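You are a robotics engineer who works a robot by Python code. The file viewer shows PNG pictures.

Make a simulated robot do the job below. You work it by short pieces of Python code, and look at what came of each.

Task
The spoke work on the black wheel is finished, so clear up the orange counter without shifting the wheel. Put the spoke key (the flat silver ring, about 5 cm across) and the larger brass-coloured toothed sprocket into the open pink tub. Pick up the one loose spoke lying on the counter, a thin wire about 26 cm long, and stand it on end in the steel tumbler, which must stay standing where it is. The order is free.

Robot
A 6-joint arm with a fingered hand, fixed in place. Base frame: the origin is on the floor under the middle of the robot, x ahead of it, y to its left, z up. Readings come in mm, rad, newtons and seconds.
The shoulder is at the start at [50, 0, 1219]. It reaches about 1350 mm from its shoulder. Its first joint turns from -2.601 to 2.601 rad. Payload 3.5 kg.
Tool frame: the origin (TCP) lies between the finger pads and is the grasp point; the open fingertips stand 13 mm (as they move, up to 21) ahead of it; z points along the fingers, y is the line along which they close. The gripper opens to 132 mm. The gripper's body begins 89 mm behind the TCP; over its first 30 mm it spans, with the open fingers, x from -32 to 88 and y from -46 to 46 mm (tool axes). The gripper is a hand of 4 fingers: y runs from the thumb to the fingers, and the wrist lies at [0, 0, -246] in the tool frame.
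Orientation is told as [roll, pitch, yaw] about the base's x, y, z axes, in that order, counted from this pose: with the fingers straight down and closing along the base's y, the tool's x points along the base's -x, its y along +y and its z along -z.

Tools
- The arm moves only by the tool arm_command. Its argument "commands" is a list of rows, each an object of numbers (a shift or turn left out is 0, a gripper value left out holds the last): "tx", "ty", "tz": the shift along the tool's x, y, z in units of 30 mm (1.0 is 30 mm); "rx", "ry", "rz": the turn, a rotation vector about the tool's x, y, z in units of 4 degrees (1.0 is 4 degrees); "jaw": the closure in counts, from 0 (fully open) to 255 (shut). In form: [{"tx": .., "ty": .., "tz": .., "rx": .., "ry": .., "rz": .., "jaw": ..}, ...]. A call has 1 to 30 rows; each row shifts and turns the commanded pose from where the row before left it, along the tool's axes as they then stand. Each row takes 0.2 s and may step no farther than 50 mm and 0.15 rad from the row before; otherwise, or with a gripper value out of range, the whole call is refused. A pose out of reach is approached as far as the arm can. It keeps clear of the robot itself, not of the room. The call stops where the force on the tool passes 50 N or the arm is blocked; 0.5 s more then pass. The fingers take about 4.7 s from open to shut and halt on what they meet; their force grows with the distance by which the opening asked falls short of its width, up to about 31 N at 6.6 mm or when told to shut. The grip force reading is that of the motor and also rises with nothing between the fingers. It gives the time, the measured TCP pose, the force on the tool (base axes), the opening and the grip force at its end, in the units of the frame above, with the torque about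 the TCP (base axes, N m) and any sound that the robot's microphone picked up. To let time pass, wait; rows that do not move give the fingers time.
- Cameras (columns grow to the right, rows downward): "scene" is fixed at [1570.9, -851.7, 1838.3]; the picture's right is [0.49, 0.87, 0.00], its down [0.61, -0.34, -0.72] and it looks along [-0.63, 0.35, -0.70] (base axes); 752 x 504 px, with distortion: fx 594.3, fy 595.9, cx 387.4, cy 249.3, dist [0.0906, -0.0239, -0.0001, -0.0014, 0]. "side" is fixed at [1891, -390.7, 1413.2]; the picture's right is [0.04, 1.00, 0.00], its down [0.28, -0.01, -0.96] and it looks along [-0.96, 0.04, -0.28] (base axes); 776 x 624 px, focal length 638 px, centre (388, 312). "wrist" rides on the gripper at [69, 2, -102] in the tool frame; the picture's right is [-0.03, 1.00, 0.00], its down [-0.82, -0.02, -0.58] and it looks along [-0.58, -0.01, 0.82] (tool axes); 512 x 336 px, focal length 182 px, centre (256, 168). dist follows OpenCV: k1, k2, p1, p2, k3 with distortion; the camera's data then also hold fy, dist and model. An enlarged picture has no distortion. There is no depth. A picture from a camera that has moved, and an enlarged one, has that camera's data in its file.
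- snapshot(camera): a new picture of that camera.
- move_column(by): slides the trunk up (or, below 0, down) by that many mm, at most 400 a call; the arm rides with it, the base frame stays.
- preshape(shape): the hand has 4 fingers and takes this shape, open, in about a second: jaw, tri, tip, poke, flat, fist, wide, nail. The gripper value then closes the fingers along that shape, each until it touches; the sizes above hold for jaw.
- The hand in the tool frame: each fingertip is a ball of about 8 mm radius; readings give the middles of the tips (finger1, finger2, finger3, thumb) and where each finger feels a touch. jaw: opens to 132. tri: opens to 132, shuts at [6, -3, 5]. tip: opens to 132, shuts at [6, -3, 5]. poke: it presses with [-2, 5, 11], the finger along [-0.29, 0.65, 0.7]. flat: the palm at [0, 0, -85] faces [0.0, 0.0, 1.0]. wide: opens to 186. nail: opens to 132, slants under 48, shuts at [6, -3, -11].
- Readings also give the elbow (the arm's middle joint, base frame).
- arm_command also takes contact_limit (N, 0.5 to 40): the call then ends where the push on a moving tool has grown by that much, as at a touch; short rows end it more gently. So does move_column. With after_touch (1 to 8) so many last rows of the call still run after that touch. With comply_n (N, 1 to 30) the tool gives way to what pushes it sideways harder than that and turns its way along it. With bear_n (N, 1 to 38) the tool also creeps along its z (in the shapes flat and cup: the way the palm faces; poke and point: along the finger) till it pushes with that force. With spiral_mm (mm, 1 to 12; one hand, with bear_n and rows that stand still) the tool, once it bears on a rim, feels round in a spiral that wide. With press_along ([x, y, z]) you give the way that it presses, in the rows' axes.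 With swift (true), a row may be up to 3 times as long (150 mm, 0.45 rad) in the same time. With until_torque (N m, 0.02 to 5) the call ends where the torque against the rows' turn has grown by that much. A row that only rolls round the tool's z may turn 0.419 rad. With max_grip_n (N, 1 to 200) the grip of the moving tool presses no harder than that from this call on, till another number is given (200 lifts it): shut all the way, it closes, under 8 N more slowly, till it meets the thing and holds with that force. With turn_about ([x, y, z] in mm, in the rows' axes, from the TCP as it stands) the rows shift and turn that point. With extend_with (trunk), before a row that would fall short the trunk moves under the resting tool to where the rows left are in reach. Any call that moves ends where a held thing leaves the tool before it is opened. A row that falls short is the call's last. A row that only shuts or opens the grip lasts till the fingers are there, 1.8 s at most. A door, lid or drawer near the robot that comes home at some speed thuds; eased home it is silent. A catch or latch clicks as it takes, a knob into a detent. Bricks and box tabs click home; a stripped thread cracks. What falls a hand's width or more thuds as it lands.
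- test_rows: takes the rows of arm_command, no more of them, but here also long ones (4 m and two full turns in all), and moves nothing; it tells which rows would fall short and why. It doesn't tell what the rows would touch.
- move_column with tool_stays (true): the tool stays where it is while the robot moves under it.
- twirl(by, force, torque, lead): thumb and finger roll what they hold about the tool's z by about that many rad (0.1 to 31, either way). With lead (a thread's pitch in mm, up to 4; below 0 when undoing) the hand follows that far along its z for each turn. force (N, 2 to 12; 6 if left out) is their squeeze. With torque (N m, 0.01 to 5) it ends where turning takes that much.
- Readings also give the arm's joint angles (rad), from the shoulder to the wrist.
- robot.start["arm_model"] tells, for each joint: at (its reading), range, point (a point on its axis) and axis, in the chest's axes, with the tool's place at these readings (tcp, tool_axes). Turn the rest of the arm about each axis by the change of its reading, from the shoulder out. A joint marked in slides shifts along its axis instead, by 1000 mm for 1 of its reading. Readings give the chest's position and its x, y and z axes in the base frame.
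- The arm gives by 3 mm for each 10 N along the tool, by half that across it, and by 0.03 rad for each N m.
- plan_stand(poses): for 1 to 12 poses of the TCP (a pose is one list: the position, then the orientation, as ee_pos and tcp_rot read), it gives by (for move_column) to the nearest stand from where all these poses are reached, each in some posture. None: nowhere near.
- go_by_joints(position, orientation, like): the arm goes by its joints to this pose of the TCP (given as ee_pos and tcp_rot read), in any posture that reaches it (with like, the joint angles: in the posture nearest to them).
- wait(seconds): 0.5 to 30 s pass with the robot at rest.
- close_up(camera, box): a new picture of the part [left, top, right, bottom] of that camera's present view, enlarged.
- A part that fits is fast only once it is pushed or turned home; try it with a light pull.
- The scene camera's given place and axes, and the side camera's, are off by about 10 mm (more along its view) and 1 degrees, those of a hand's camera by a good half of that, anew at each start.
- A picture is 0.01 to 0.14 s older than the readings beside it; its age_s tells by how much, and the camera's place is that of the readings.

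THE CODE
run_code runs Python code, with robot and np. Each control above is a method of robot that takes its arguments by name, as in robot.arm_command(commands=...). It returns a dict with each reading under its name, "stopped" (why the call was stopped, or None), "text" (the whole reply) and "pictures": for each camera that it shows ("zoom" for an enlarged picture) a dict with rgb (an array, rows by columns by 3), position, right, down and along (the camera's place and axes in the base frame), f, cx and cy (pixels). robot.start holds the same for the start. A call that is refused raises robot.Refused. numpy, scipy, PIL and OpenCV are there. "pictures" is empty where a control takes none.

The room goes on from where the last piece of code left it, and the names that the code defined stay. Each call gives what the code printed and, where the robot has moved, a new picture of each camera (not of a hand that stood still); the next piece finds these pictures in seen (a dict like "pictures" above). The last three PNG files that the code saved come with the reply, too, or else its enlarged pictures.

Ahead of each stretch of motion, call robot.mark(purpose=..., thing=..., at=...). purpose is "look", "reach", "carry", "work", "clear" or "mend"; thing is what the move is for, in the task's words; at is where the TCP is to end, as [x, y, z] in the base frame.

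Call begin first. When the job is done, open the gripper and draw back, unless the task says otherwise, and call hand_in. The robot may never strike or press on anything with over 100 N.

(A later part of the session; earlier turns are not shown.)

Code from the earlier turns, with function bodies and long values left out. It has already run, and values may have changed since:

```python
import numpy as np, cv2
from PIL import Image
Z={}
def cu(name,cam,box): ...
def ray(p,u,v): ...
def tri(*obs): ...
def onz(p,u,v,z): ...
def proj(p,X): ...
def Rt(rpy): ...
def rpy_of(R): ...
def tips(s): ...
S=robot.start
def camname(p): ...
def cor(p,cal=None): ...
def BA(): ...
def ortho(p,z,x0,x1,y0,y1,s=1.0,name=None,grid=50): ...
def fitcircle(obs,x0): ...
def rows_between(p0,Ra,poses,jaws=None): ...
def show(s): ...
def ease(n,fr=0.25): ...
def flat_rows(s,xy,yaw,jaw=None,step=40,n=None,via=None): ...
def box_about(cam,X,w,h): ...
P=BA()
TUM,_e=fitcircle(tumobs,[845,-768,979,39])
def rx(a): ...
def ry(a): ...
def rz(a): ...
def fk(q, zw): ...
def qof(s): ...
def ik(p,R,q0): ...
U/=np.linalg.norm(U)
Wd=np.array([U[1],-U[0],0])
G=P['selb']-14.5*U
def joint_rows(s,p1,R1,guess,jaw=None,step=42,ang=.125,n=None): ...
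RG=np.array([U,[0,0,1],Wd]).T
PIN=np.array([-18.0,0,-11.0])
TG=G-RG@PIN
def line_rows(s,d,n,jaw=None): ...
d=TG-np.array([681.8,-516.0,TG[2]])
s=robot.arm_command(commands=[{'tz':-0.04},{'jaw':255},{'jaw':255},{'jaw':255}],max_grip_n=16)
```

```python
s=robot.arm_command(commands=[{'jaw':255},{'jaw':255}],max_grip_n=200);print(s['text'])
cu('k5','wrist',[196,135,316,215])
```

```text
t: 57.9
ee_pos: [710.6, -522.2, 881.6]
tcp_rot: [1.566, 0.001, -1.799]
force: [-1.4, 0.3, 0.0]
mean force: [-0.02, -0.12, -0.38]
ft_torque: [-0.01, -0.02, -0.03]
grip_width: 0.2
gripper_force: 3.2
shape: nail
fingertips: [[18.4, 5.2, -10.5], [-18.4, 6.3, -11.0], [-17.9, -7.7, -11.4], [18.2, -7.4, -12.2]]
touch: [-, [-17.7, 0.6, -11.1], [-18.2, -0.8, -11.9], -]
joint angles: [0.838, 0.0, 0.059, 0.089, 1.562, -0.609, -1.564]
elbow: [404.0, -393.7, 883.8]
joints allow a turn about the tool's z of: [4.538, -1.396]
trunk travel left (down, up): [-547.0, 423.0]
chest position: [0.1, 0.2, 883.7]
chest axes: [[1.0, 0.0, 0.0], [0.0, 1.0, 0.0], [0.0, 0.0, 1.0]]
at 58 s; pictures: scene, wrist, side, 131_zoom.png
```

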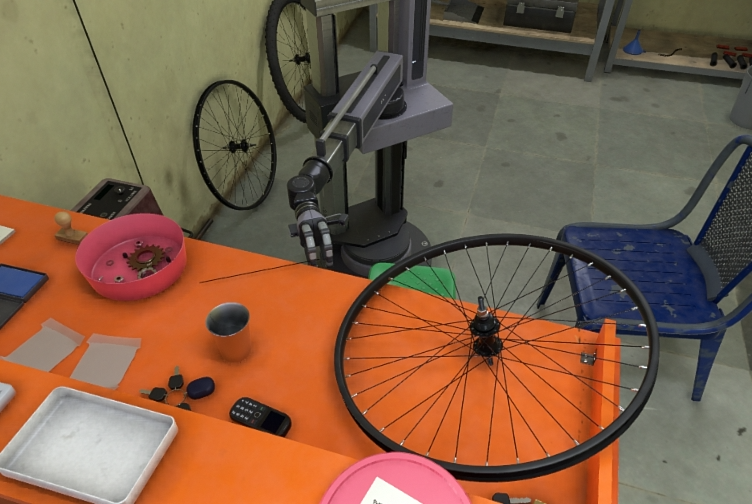

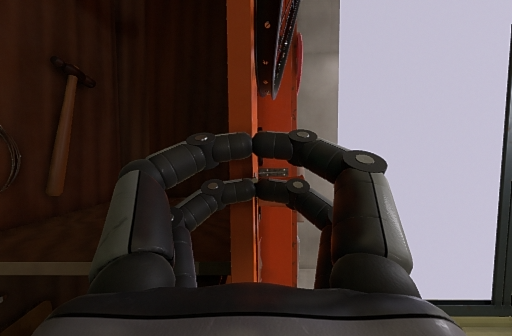

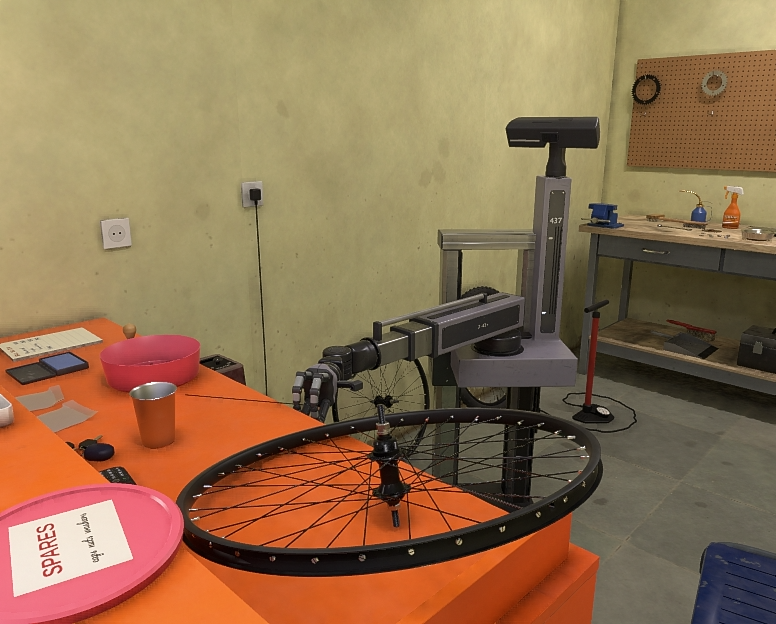

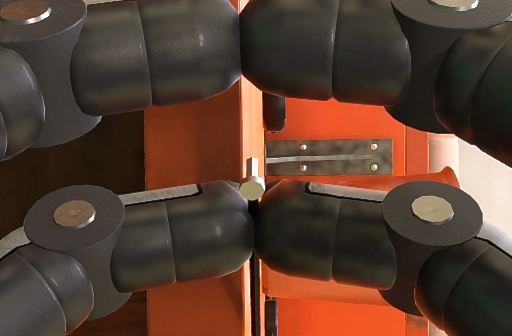

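```python
robot.mark(purpose='carry',thing='loose spoke',at=[877,-690,1130])
s=robot.move_column(by=45,contact_limit=10);print(s['text'])
cu('k3','scene',[180,200,350,314]);cu('k4','side',[175,335,335,440]);cu('k5','wrist',[196,135,316,215])
```

```text
t: 61.2
ee_pos: [710.4, -522.0, 926.0]
tcp_rot: [1.566, 0.001, -1.799]
force: [0.1, 0.0, 0.3]
ft_torque: [0.03, 0.0, 0.02]
grip_width: 0.2
gripper_force: 3.7
shape: nail
fingertips: [[18.4, 5.2, -10.5], [-18.4, 6.3, -11.0], [-17.9, -7.7, -11.4], [18.2, -7.4, -12.2]]
touch: [-, [-17.2, 1.2, -11.3], [-18.5, -1.2, -11.1], -]
joint angles: [0.838, 0.0, 0.059, 0.089, 1.562, -0.609, -1.564]
elbow: [404.6, -393.9, 925.1]
trunk travel left (down, up): [-592.0, 378.0]
chest position: [0.6, 1.1, 927.2]
chest axes: [[1.0, 0.0, 0.0], [0.0, 1.0, 0.0], [0.0, 0.0, 1.0]]
at 62 s; pictures: scene, wrist, side, 134_zoom.png, 135_zoom.png, 136_zoom.png
```

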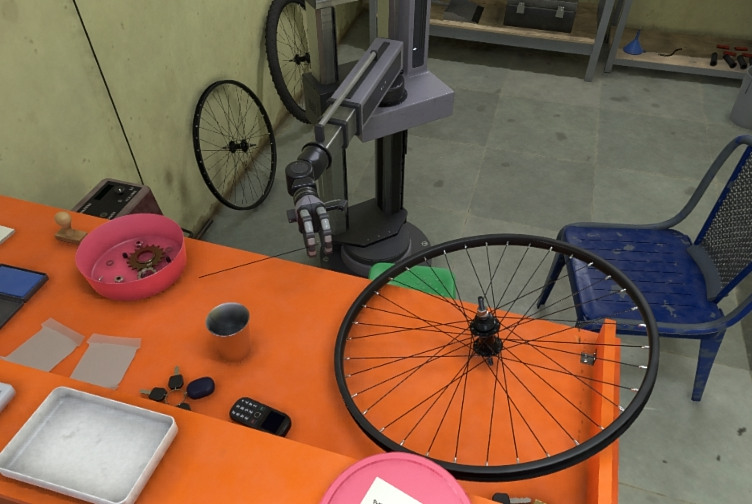

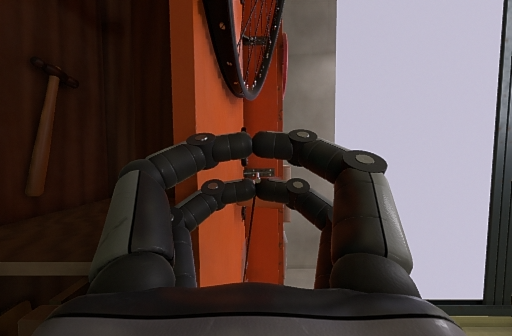

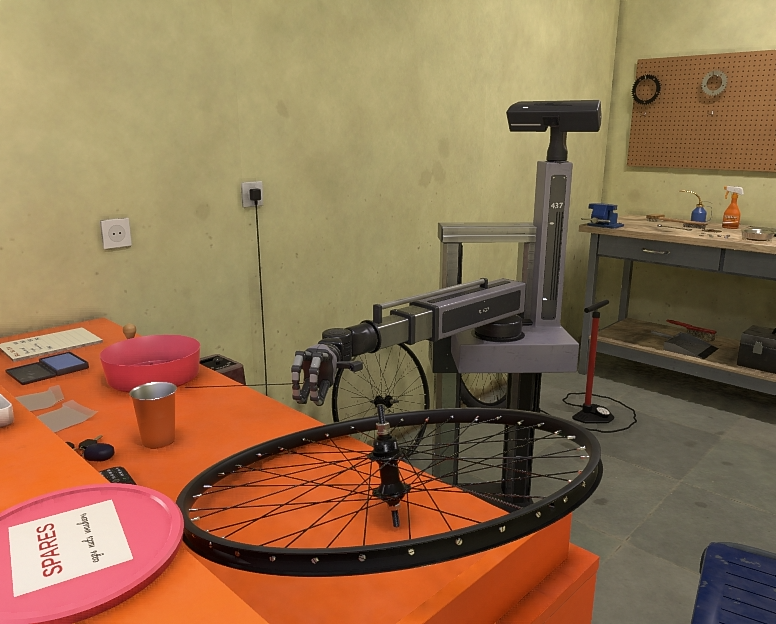

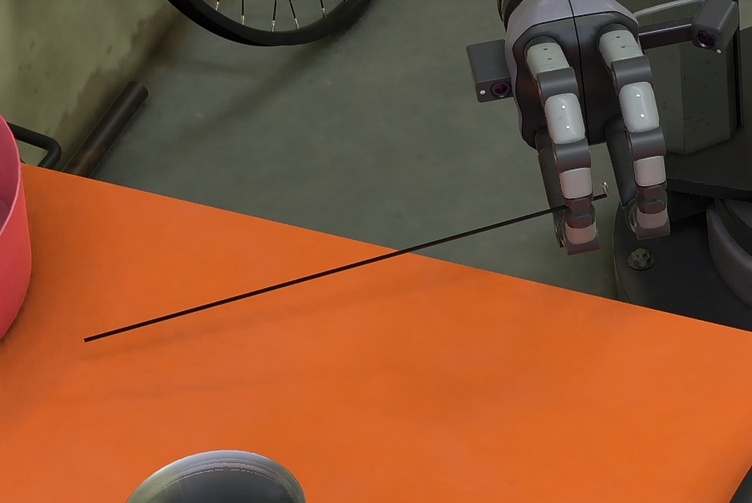

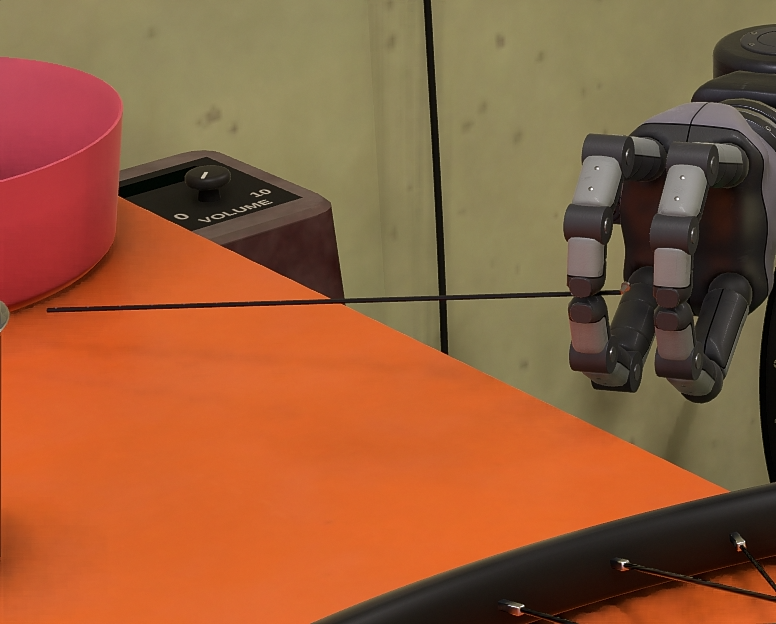

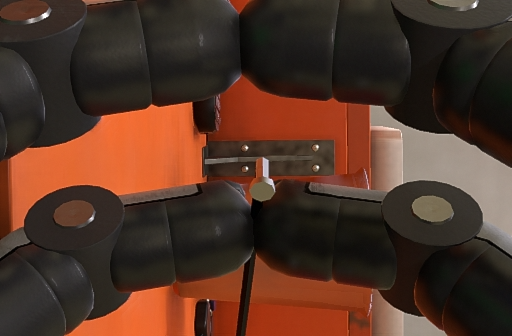

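```python
X,e_=tri((cor(Z['k3']),84,340.5),(cor(Z['k4']),47,310.5));print(X,e_,Rt(s['tcp_rot']).T@(X-s['ee_pos']))
s=robot.move_column(by=324);print(s['text'])
mid=np.array(s['ee_pos'])-130*U
cu('k3','scene',box_about('scene',mid,210,140));cu('k4','side',box_about('side',mid,180,120));cu('k5','wrist',[196,135,316,215])
```

```text
[ 643.2 -776.1  899.7] [0.0, 0.0] [-262.8  -26.1   -7.8]
t: 66.5
ee_pos: [710.3, -521.9, 1250.3]
tcp_rot: [1.571, 0.0, -1.799]
force: [-0.1, 0.2, 1.0]
ft_torque: [0.03, -0.01, 0.0]
grip_width: 0.2
gripper_force: 2.9
shape: nail
fingertips: [[18.4, 5.2, -10.5], [-18.4, 6.3, -11.0], [-17.9, -7.7, -11.4], [18.2, -7.4, -12.2]]
touch: [-, [-17.8, 0.6, -11.7], [-18.6, -1.1, -11.0], -]
joint angles: [0.838, 0.0, 0.059, 0.089, 1.571, -0.609, -1.571]
elbow: [403.7, -391.5, 1251.1]
trunk travel left (down, up): [-916.0, 54.0]
chest position: [0.6, -0.7, 1249.6]
chest axes: [[1.0, 0.0, 0.0], [0.0, 1.0, 0.0], [0.0, 0.0, 1.0]]
at 67 s; pictures: scene, wrist, side, 139_zoom.png, 140_zoom.png, 141_zoom.png
```

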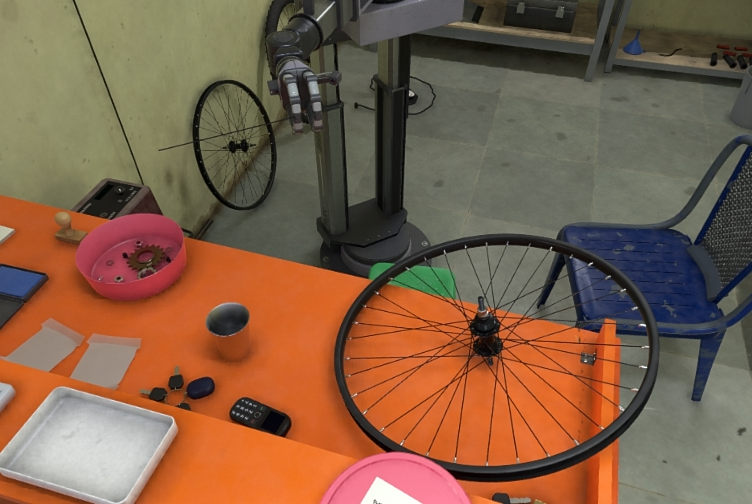

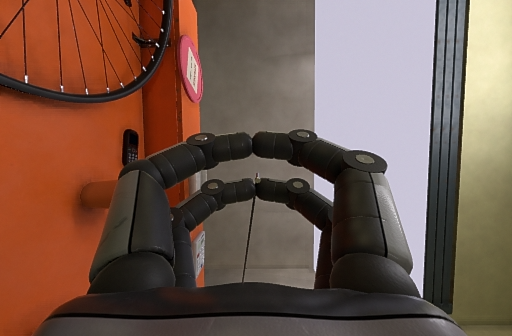

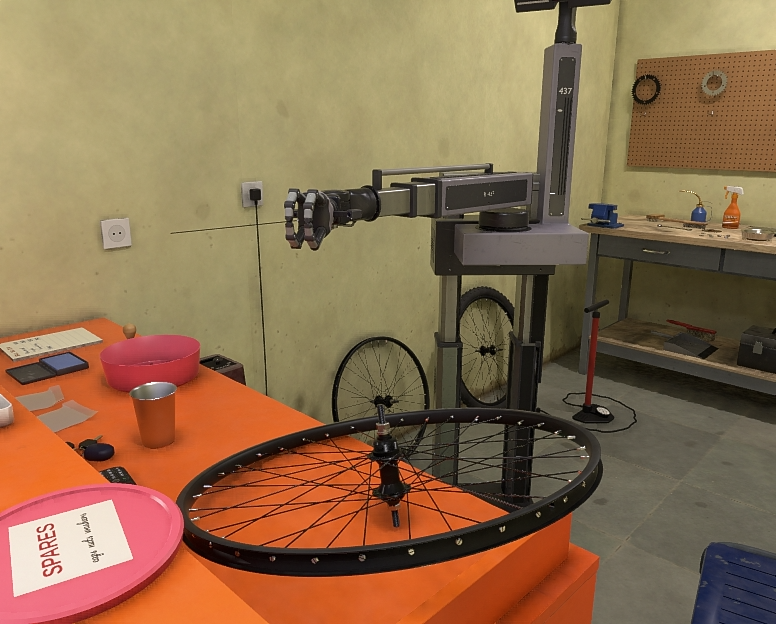

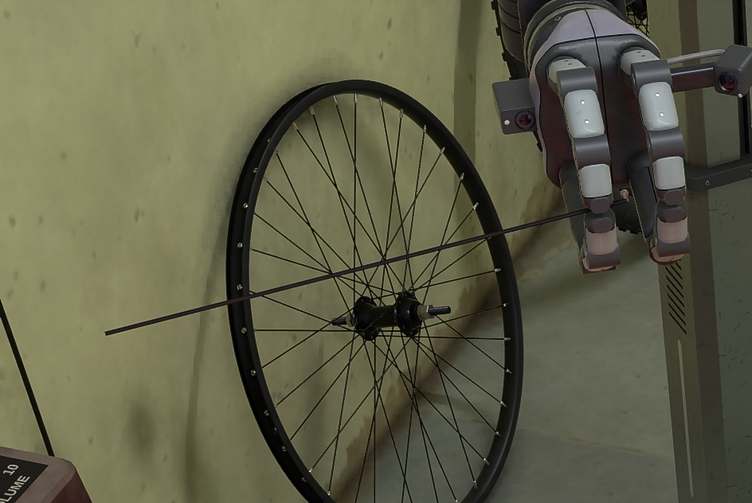

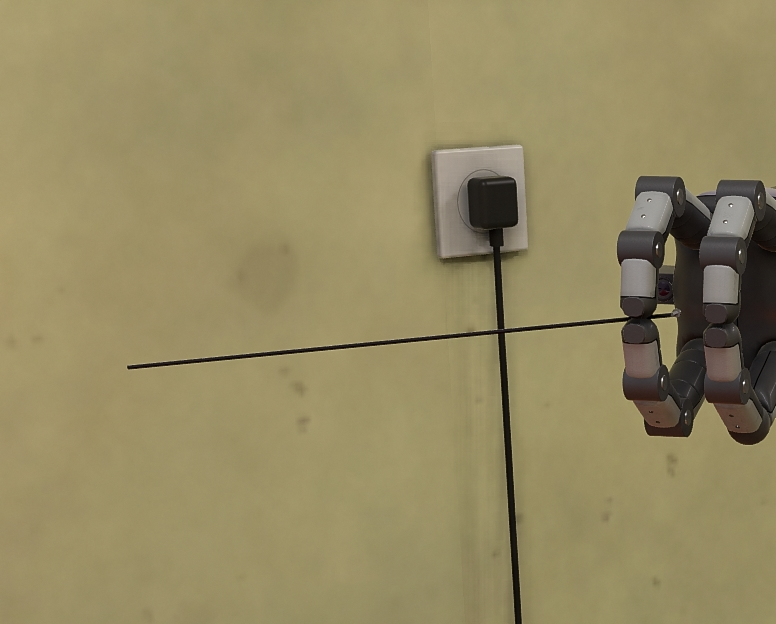

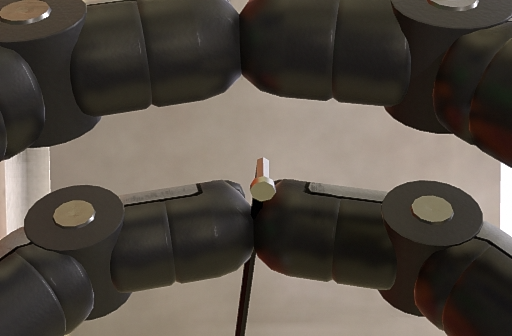

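```python
X,e_=tri((cor(Z['k3']),105,333.5),(cor(Z['k4']),127,367.5));print(X,e_,Rt(s['tcp_rot']).T@(X-s['ee_pos']))
RP=RG@rz(np.radians(67))
tipT=np.array([-263.5,-12,-10.])
tgt=np.r_[TUM[:2],0]-2*U
PP=tgt-RP@tipT;PP[2]=s['ee_pos'][2];print(PP,PP+RP@tipT)
rows,poses=joint_rows(s,PP,RP,[0,0,1.57,-.6,-.4],n=20)
t=robot.test_rows(commands=rows);print(t['text'])
if t['text'].startswith('every row') and (PP+RP@tipT)[2]<1020:
    robot.mark(purpose='carry',thing='loose spoke',at=[float(PP[0]),float(PP[1]),1131.])
    s=robot.arm_command(commands=rows);print(s['text'])
    tp=np.array(s['ee_pos'])+Rt(s['tcp_rot'])@tipT
    cu('k3','scene',box_about('scene',tp,105,70));cu('k4','side',box_about('side',tp,100,80));cu('k5','wrist',[196,135,316,215])
    print(tp,[proj(cor(Z[n]),tp) for n in('k3','k4')])
```

```text
[ 642.1 -775.8 1222.2] [0.1, 0.1] [-262.7  -28.1   -9. ]
[ 876.8 -682.4 1250.3] [ 845.9 -769.6 1003.1]
20 [0.837, 627.732, 1.571, -0.609, -1.571] [0.817, 858.094, 1.571, -0.586, -0.401]
every row is in reach
fingertips at the last pose, as now bent (base frame): [[867.0, -679.0, 1269.0], [863.0, -694.0, 1236.0], [866.0, -681.0, 1231.0], [868.0, -667.0, 1264.0]]
t: 71.6
ee_pos: [876.7, -684.6, 1251.2]
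tcp_rot: [1.571, 1.168, -1.808]
force: [-0.2, -0.1, 0.6]
ft_torque: [0.02, 0.0, -0.01]
grip_width: 0.2
gripper_force: 2.7
shape: nail
fingertips: [[18.4, 5.2, -10.5], [-18.4, 6.3, -11.0], [-17.9, -7.7, -11.4], [18.2, -7.4, -12.2]]
touch: [-, [-17.3, 1.1, -10.0], [-18.8, -0.7, -11.2], -]
joint angles: [0.817, 0.0, 0.176, 0.202, 1.571, -0.583, -0.401]
elbow: [572.0, -553.8, 1249.4]
joints allow a turn about the tool's z of: [3.316, -2.618]
trunk travel left (down, up): [-916.0, 54.0]
chest position: [0.6, -0.7, 1249.6]
chest axes: [[1.0, 0.0, 0.0], [0.0, 1.0, 0.0], [0.0, 0.0, 1.0]]
[ 845.3 -771.9 1004.1] [array([374.9, 253.9]), array([393.5, 319.3])]
at 72 s; pictures: scene, wrist, side, 145_zoom.png, 146_zoom.png, 147_zoom.png
```

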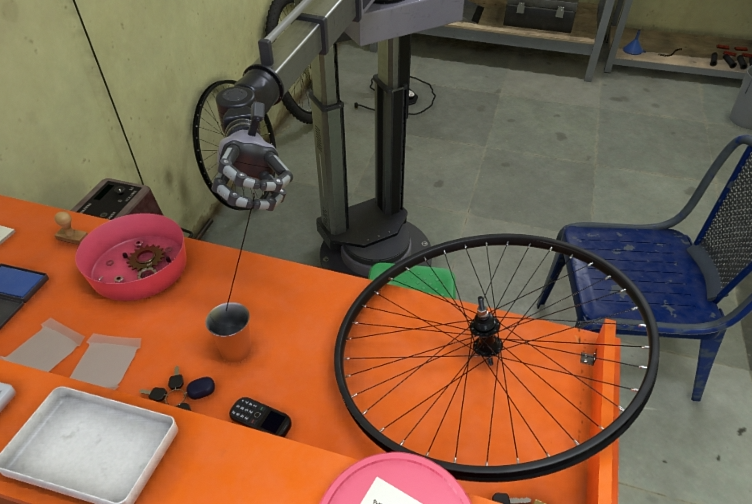

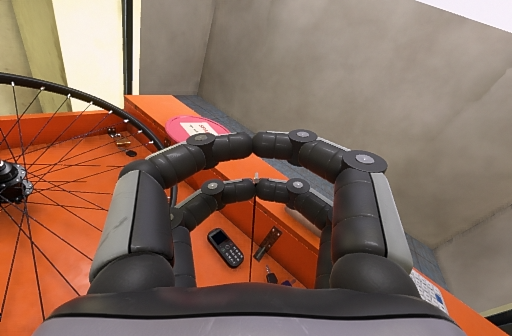

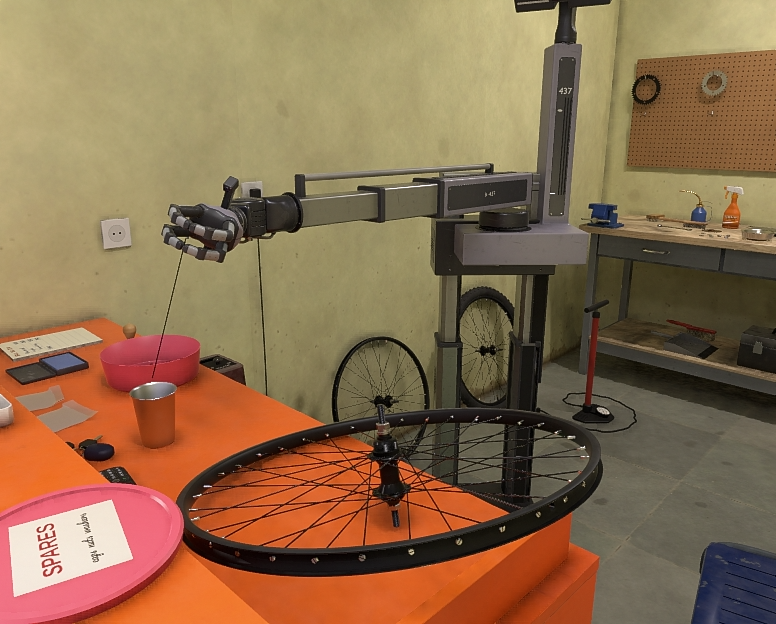

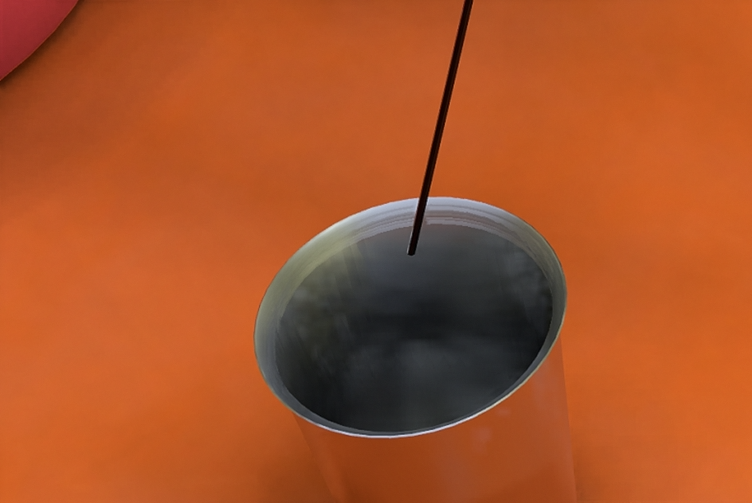

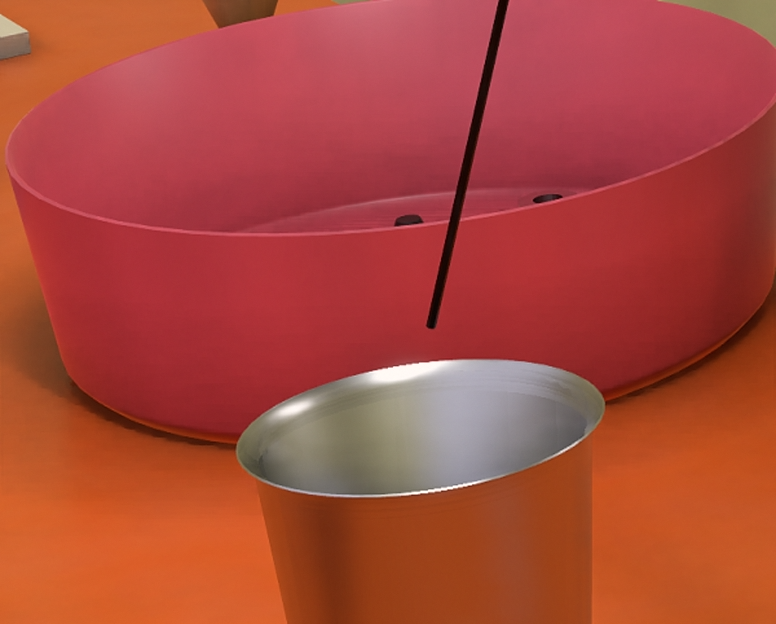

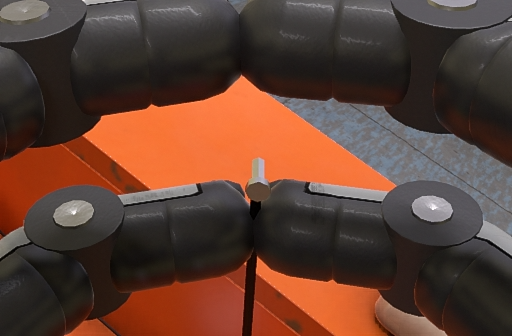

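```python
X,e_=tri((cor(Z['k3']),411,254),(cor(Z['k4']),431,327));print(X,e_)
pin=np.array(s['ee_pos'])+Rt(s['tcp_rot'])@PIN
d=pin-X;print(d,np.linalg.norm(d),np.degrees(np.arccos(d[2]/np.linalg.norm(d))))
TUM,_e=fitcircle([(Z['k3'],[(254,338),(300,247),(440,197),(530,226),(567,295),(520,385),(380,438),(295,413)]),(Z['k4'],[(236,451),(300,398),(470,359),(605,402),(530,466),(360,498)])],TUM);print(TUM,_e)
print('inner',[np.linalg.norm(onz(cor(Z['k3']),u,v,971)[:2]-TUM[:2]) for u,v in[(553,310),(440,226),(275,355)]])
print('tip off',X[:2]-TUM[:2],'cross at rim',X[:2]+d[:2]*96/d[2]-TUM[:2])
print('bottom',[np.linalg.norm(onz(cor(Z['a']),u,v,881)[:2]-TUM[:2]) for u,v in[(280,473),(330,455),(245,460)]])
```

```text
[ 847.9 -763.5 1002.7] [0.6, 0.6]
[ 16.5  74.6 231.9] 244.15538651393368 18.230160695503663
[ 846.3 -767.6  978.6   38.8] 0.5976865323510449
inner [np.float64(34.455034482441924), np.float64(35.23823057221274), np.float64(35.055446281182185)]
tip off [1.6 4.2] cross at rim [ 8.4 35.1]
bottom [np.float64(26.66363539303665), np.float64(28.23828385441072), np.float64(27.792318225019702)]
at 72 s; pictures: none, as the robot has not moved
```

```python
s=robot.move_column(by=-104);show(s)
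s=robot.move_column(by=-16,contact_limit=1);print(s['text'])
cu('k3','scene',[170,200,350,370]);cu('k4','side',[90,255,290,460]);cu('k5','wrist',[196,135,316,215])
```

```text
{'stopped': None, 't': 74.3, 'ee_pos': [877.4, -683.5, 1146.1], 'tcp_rot': [1.571, 1.168, -1.806], 'force': [0.8, -0.7, 0.0], 'grip_width': 0.2, 'gripper_force': 3.2, 'fingertips': [[18.4, 5.2, -10.5], [-18.4, 6.3, -11.0], [-17.9, -7.7, -11.4], [18.2, -7.4, -12.2]], 'joint angles': [0.817, 0.0, 0.176, 0.202, 1.571, -0.583, -0.401], 'trunk travel left (down, up)': [-812.0, 158.0]}
t: 76.1
ee_pos: [877.3, -683.9, 1131.1]
tcp_rot: [1.56, 1.169, -1.817]
force: [0.3, -1.3, 0.4]
ft_torque: [-0.01, 0.03, 0.0]
grip_width: 0.2
gripper_force: 2.6
shape: nail
fingertips: [[18.4, 5.2, -10.5], [-18.4, 6.3, -11.0], [-17.9, -7.7, -11.4], [18.2, -7.4, -12.2]]
touch: [-, [-17.7, 0.8, -11.2], [-19.3, -0.7, -10.8], -]
joint angles: [0.817, 0.0, 0.176, 0.202, 1.564, -0.583, -0.394]
elbow: [570.7, -551.5, 1133.2]
trunk travel left (down, up): [-796.0, 174.0]
chest position: [-0.6, 1.5, 1131.6]
chest axes: [[1.0, 0.0, 0.0], [0.0, 1.0, -0.0001], [0.0, 0.0001, 1.0]]
at 76 s; pictures: scene, wrist, side, 151_zoom.png, 152_zoom.png, 153_zoom.png
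```

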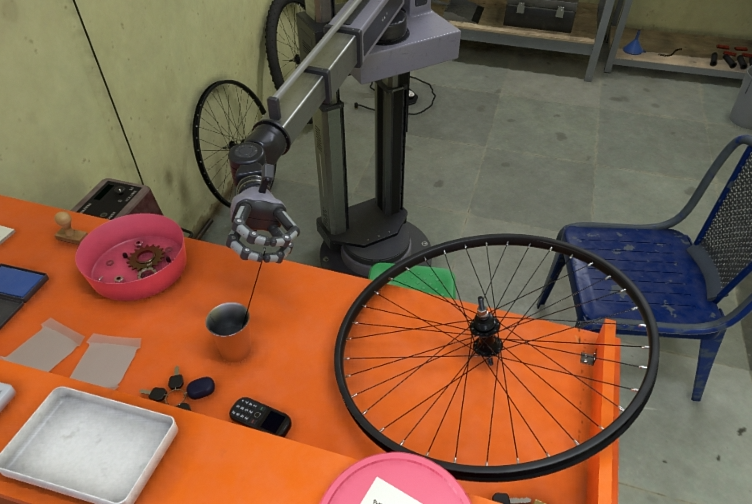

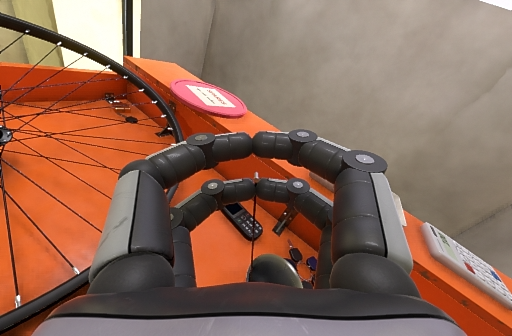

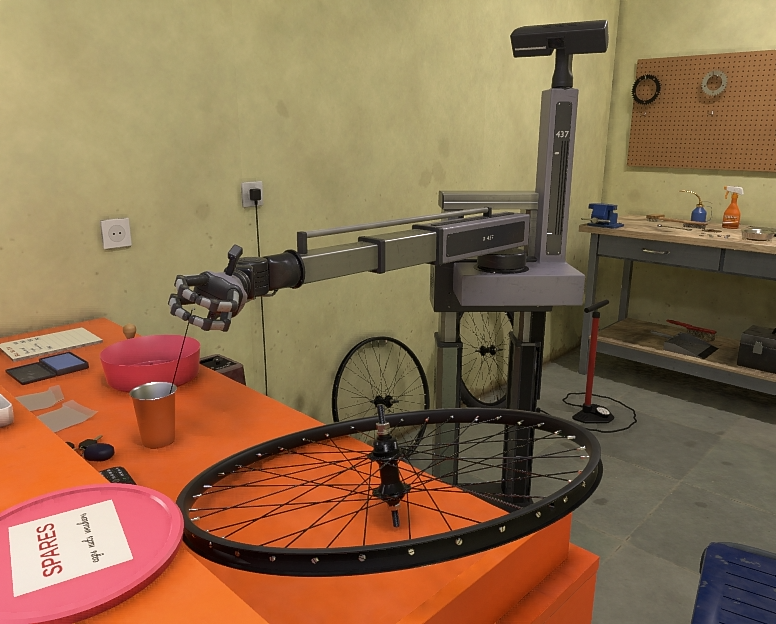

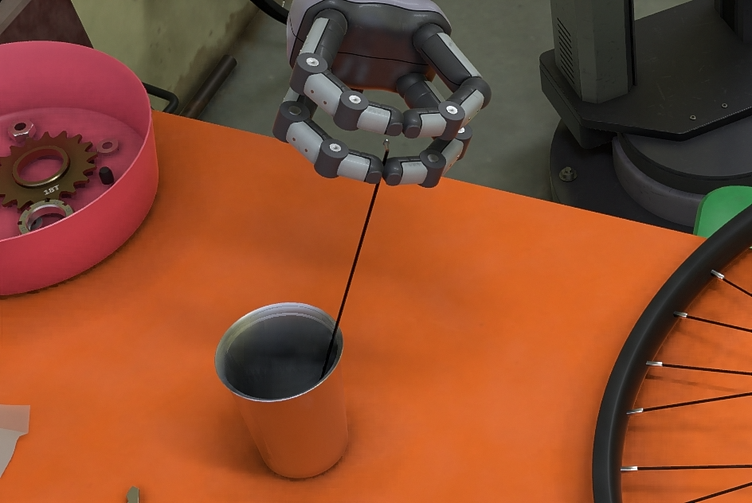

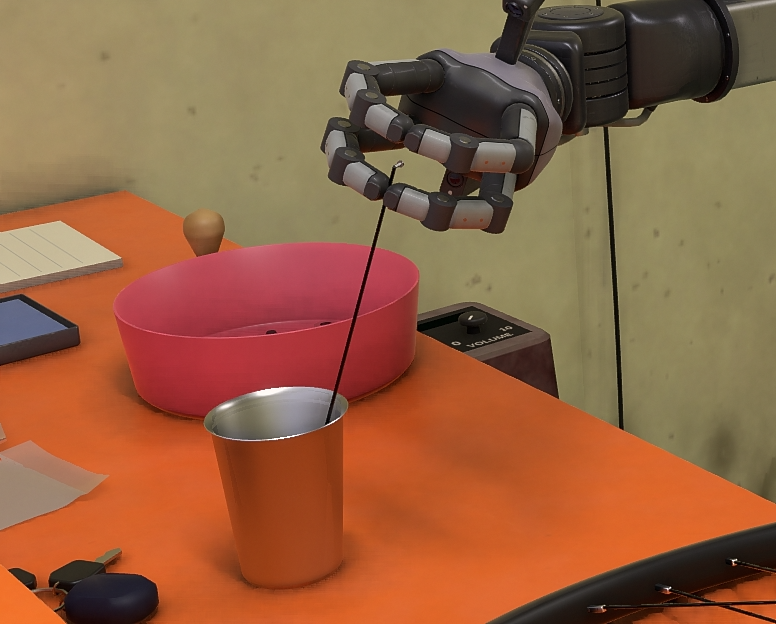

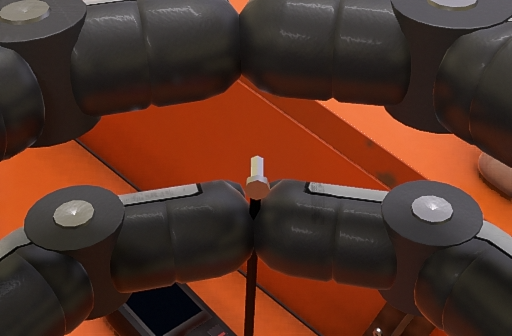

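```python
robot.mark(purpose='clear',thing='loose spoke',at=[float(v) for v in np.array(s['ee_pos'])-130*Wd])
s=robot.arm_command(commands=[{'jaw':228},{'jaw':200},{'jaw':165}]);print(s['text'])
cu('k3','scene',[170,200,350,370]);cu('k4','side',[90,255,290,460]);cu('k5','wrist',[166,115,346,235])
```

```text
t: 78.2
ee_pos: [877.4, -684.0, 1130.9]
tcp_rot: [1.559, 1.17, -1.818]
force: [-0.6, -0.4, -0.2]
mean force: [-0.07, -0.09, 0.27]
ft_torque: [-0.03, -0.01, -0.01]
grip_width: 47.4
gripper_force: 0.1
shape: nail
fingertips: [[18.3, 30.0, -10.6], [-17.5, 31.0, -9.4], [-17.9, -31.1, -11.4], [18.4, -31.8, -10.5]]
joint angles: [0.817, 0.0, 0.176, 0.202, 1.562, -0.583, -0.394]
elbow: [570.7, -551.5, 1133.2]
joints allow a turn about the tool's z of: [3.316, -2.618]
trunk travel left (down, up): [-796.0, 174.0]
chest position: [-0.6, 1.4, 1131.6]
chest axes: [[1.0, 0.0, 0.0], [0.0, 1.0, 0.0], [0.0, 0.0, 1.0]]
at 78 s; pictures: scene, wrist, side, 156_zoom.png, 157_zoom.png, 158_zoom.png
```

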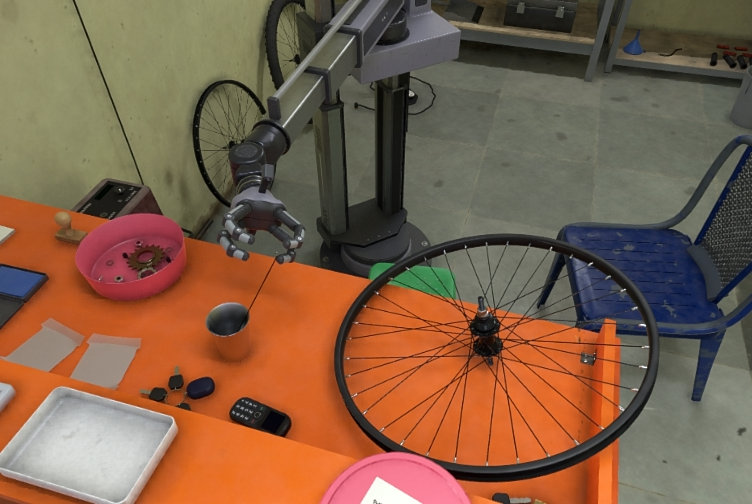

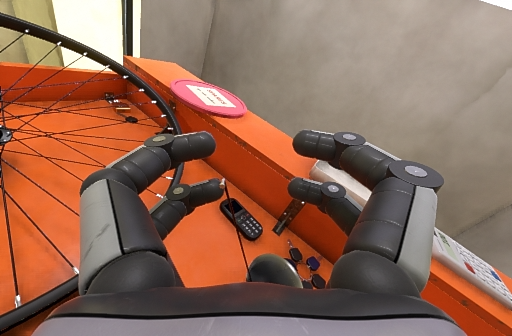

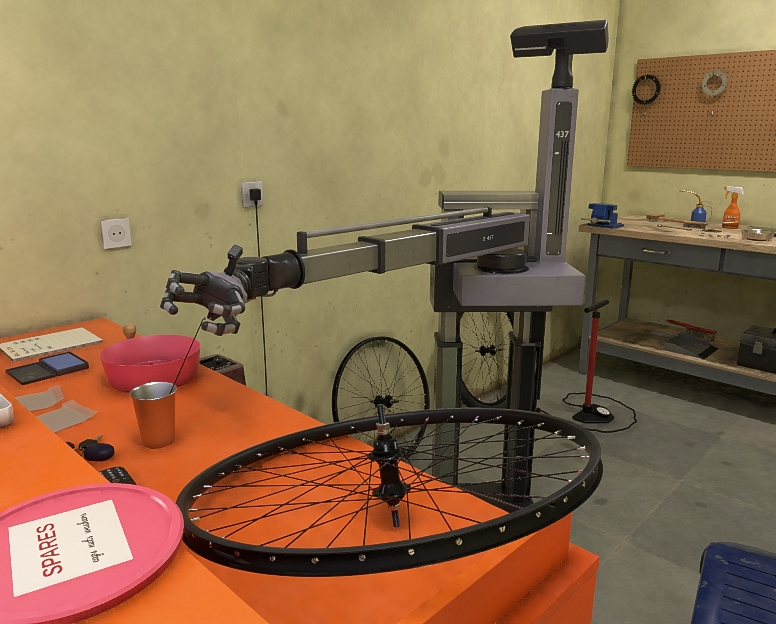

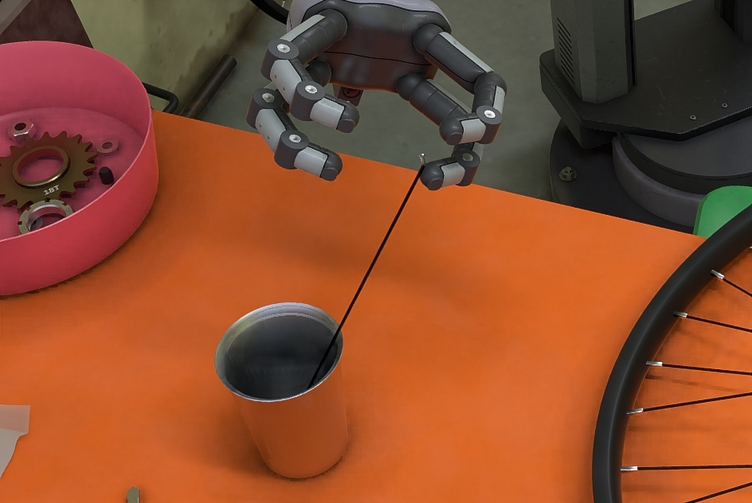

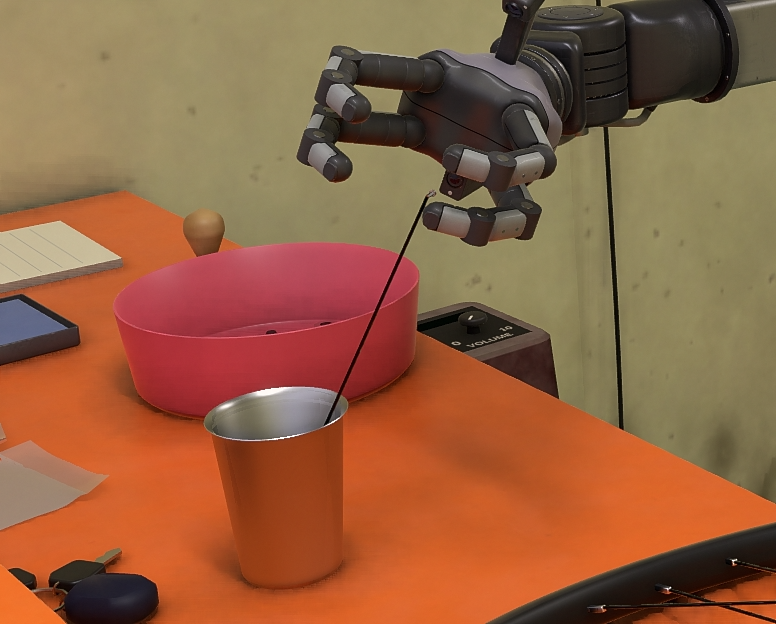

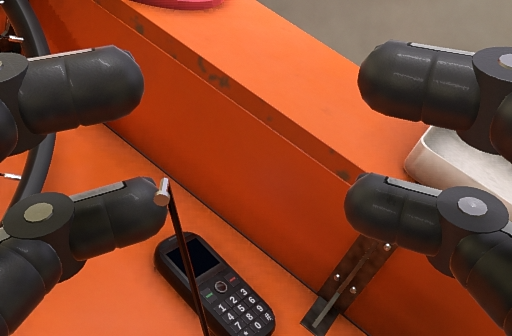

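```python
s=robot.arm_command(commands=[{'jaw':125},{'jaw':70}]);print(s['text'])
cu('k3','scene',[170,200,350,370]);cu('k4','side',[90,255,290,460]);cu('k5','wrist',[136,100,376,260])
```

```text
t: 80.2
ee_pos: [877.3, -684.0, 1130.9]
tcp_rot: [1.559, 1.17, -1.818]
force: [0.2, 0.6, -0.7]
mean force: [0.07, 0.01, 0.09]
ft_torque: [0.01, 0.02, -0.01]
grip_width: 90.9
gripper_force: 0.1
shape: nail
fingertips: [[17.6, 55.9, 5.0], [-18.6, 56.3, 4.5], [-17.6, -55.2, 4.5], [18.3, -55.5, 4.6]]
joint angles: [0.817, 0.0, 0.176, 0.202, 1.562, -0.583, -0.394]
elbow: [570.7, -551.5, 1133.2]
joints allow a turn about the tool's z of: [3.316, -2.618]
trunk travel left (down, up): [-796.0, 174.0]
chest position: [-0.6, 1.4, 1131.6]
chest axes: [[1.0, 0.0, 0.0], [0.0, 1.0, 0.0], [0.0, 0.0, 1.0]]
at 80 s; pictures: scene, wrist, side, 161_zoom.png, 162_zoom.png, 163_zoom.png
```

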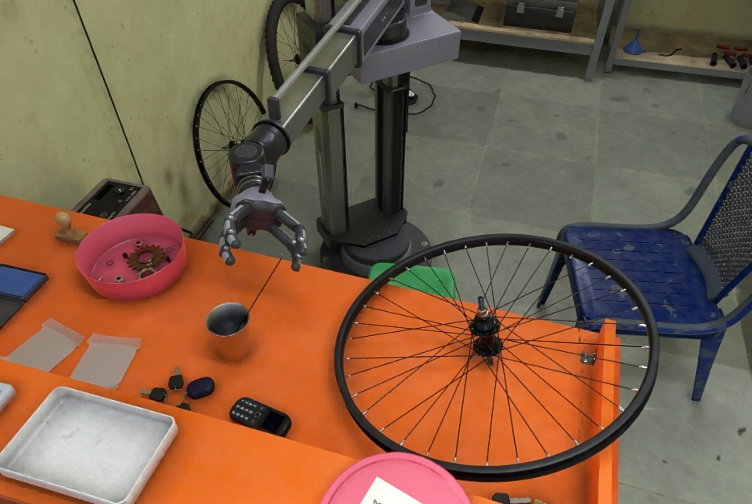

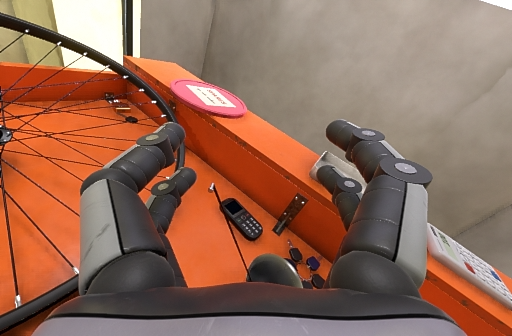

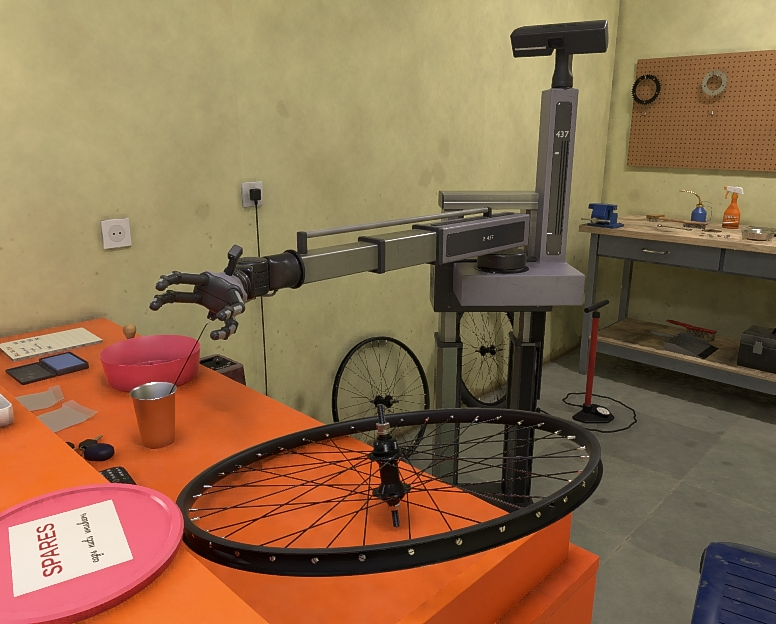

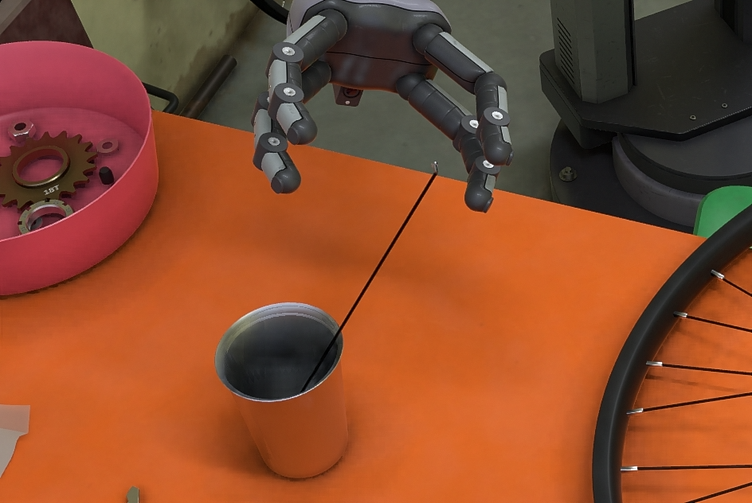

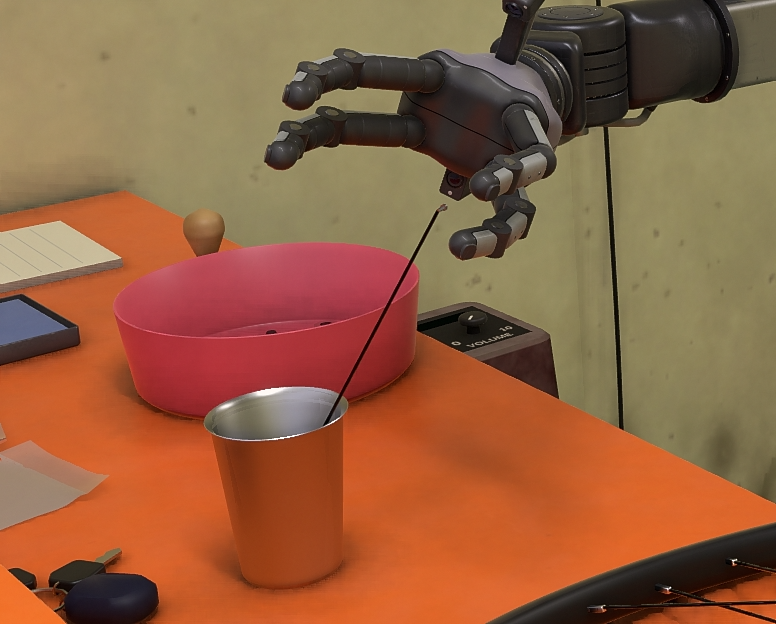

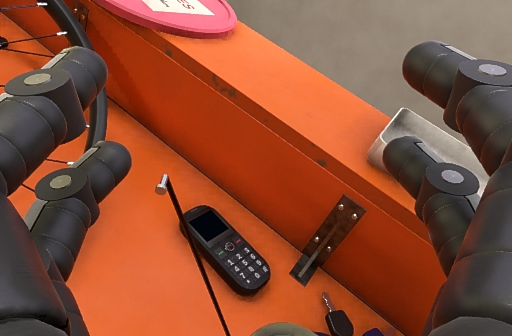

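```python
robot.mark(purpose='clear',thing='loose spoke',at=[float(v) for v in np.array(s['ee_pos'])-160*Wd])
s=robot.arm_command(commands=line_rows(s,-160*Wd,8,jaw=0));show(s)
cu('k3','scene',[170,200,350,370]);cu('k4','side',[90,255,290,460]);cu('c4','scene',[50,190,210,310])
top,e_=tri((cor(Z['k3']),436,172),(cor(Z['k4']),438,211))
def plane(p,u1,u2):
    n=np.cross(ray(cor(p),*u1)[1],ray(cor(p),*u2)[1]);return n/np.linalg.norm(n)
d=np.cross(plane(Z['k3'],(436,172),(303,390)),plane(Z['k4'],(438,211),(325,425)));d*=np.sign(d[2])/np.linalg.norm(d)
print(top,e_,'lean',np.degrees(np.arccos(d[2])),'foot',top-260*d,TUM)
now=robot.snapshot(camera='scene')['pictures']['scene']['rgb']
df=np.abs(now.astype(int)-S['pictures']['scene']['rgb']).max(2)
Image.fromarray(np.clip(df*4,0,255).astype('uint8')).save('diff.png')
Image.fromarray(Z['k4']['rgb']).save('f1.png');Image.fromarray(np.vstack([Z['k3']['rgb'],Z['c4']['rgb']])).save('f2.png')
```

```text
{'stopped': None, 't': 82.2, 'ee_pos': [720.4, -646.1, 1130.8], 'tcp_rot': [1.575, 1.17, -1.803], 'force': [0.3, -0.9, 0.6], 'grip_width': 131.1, 'gripper_force': 0.0, 'fingertips': [[19.3, 73.3, 4.9], [-18.2, 73.8, 4.9], [-17.9, -73.9, 4.7], [17.7, -73.1, 5.8]], 'joint angles': [0.939, 0.0, 0.112, 0.138, 1.573, -0.705, -0.403], 'trunk travel left (down, up)': [-796.0, 174.0]}
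[ 872.8 -659.7 1107.1] [0.1, 0.1] lean 31.3689612297617 foot [ 841.4 -791.4  885.1] [ 846.3 -767.6  978.6   38.8]
at 82 s; pictures: scene, wrist, side, diff.png, f1.png, f2.png
```

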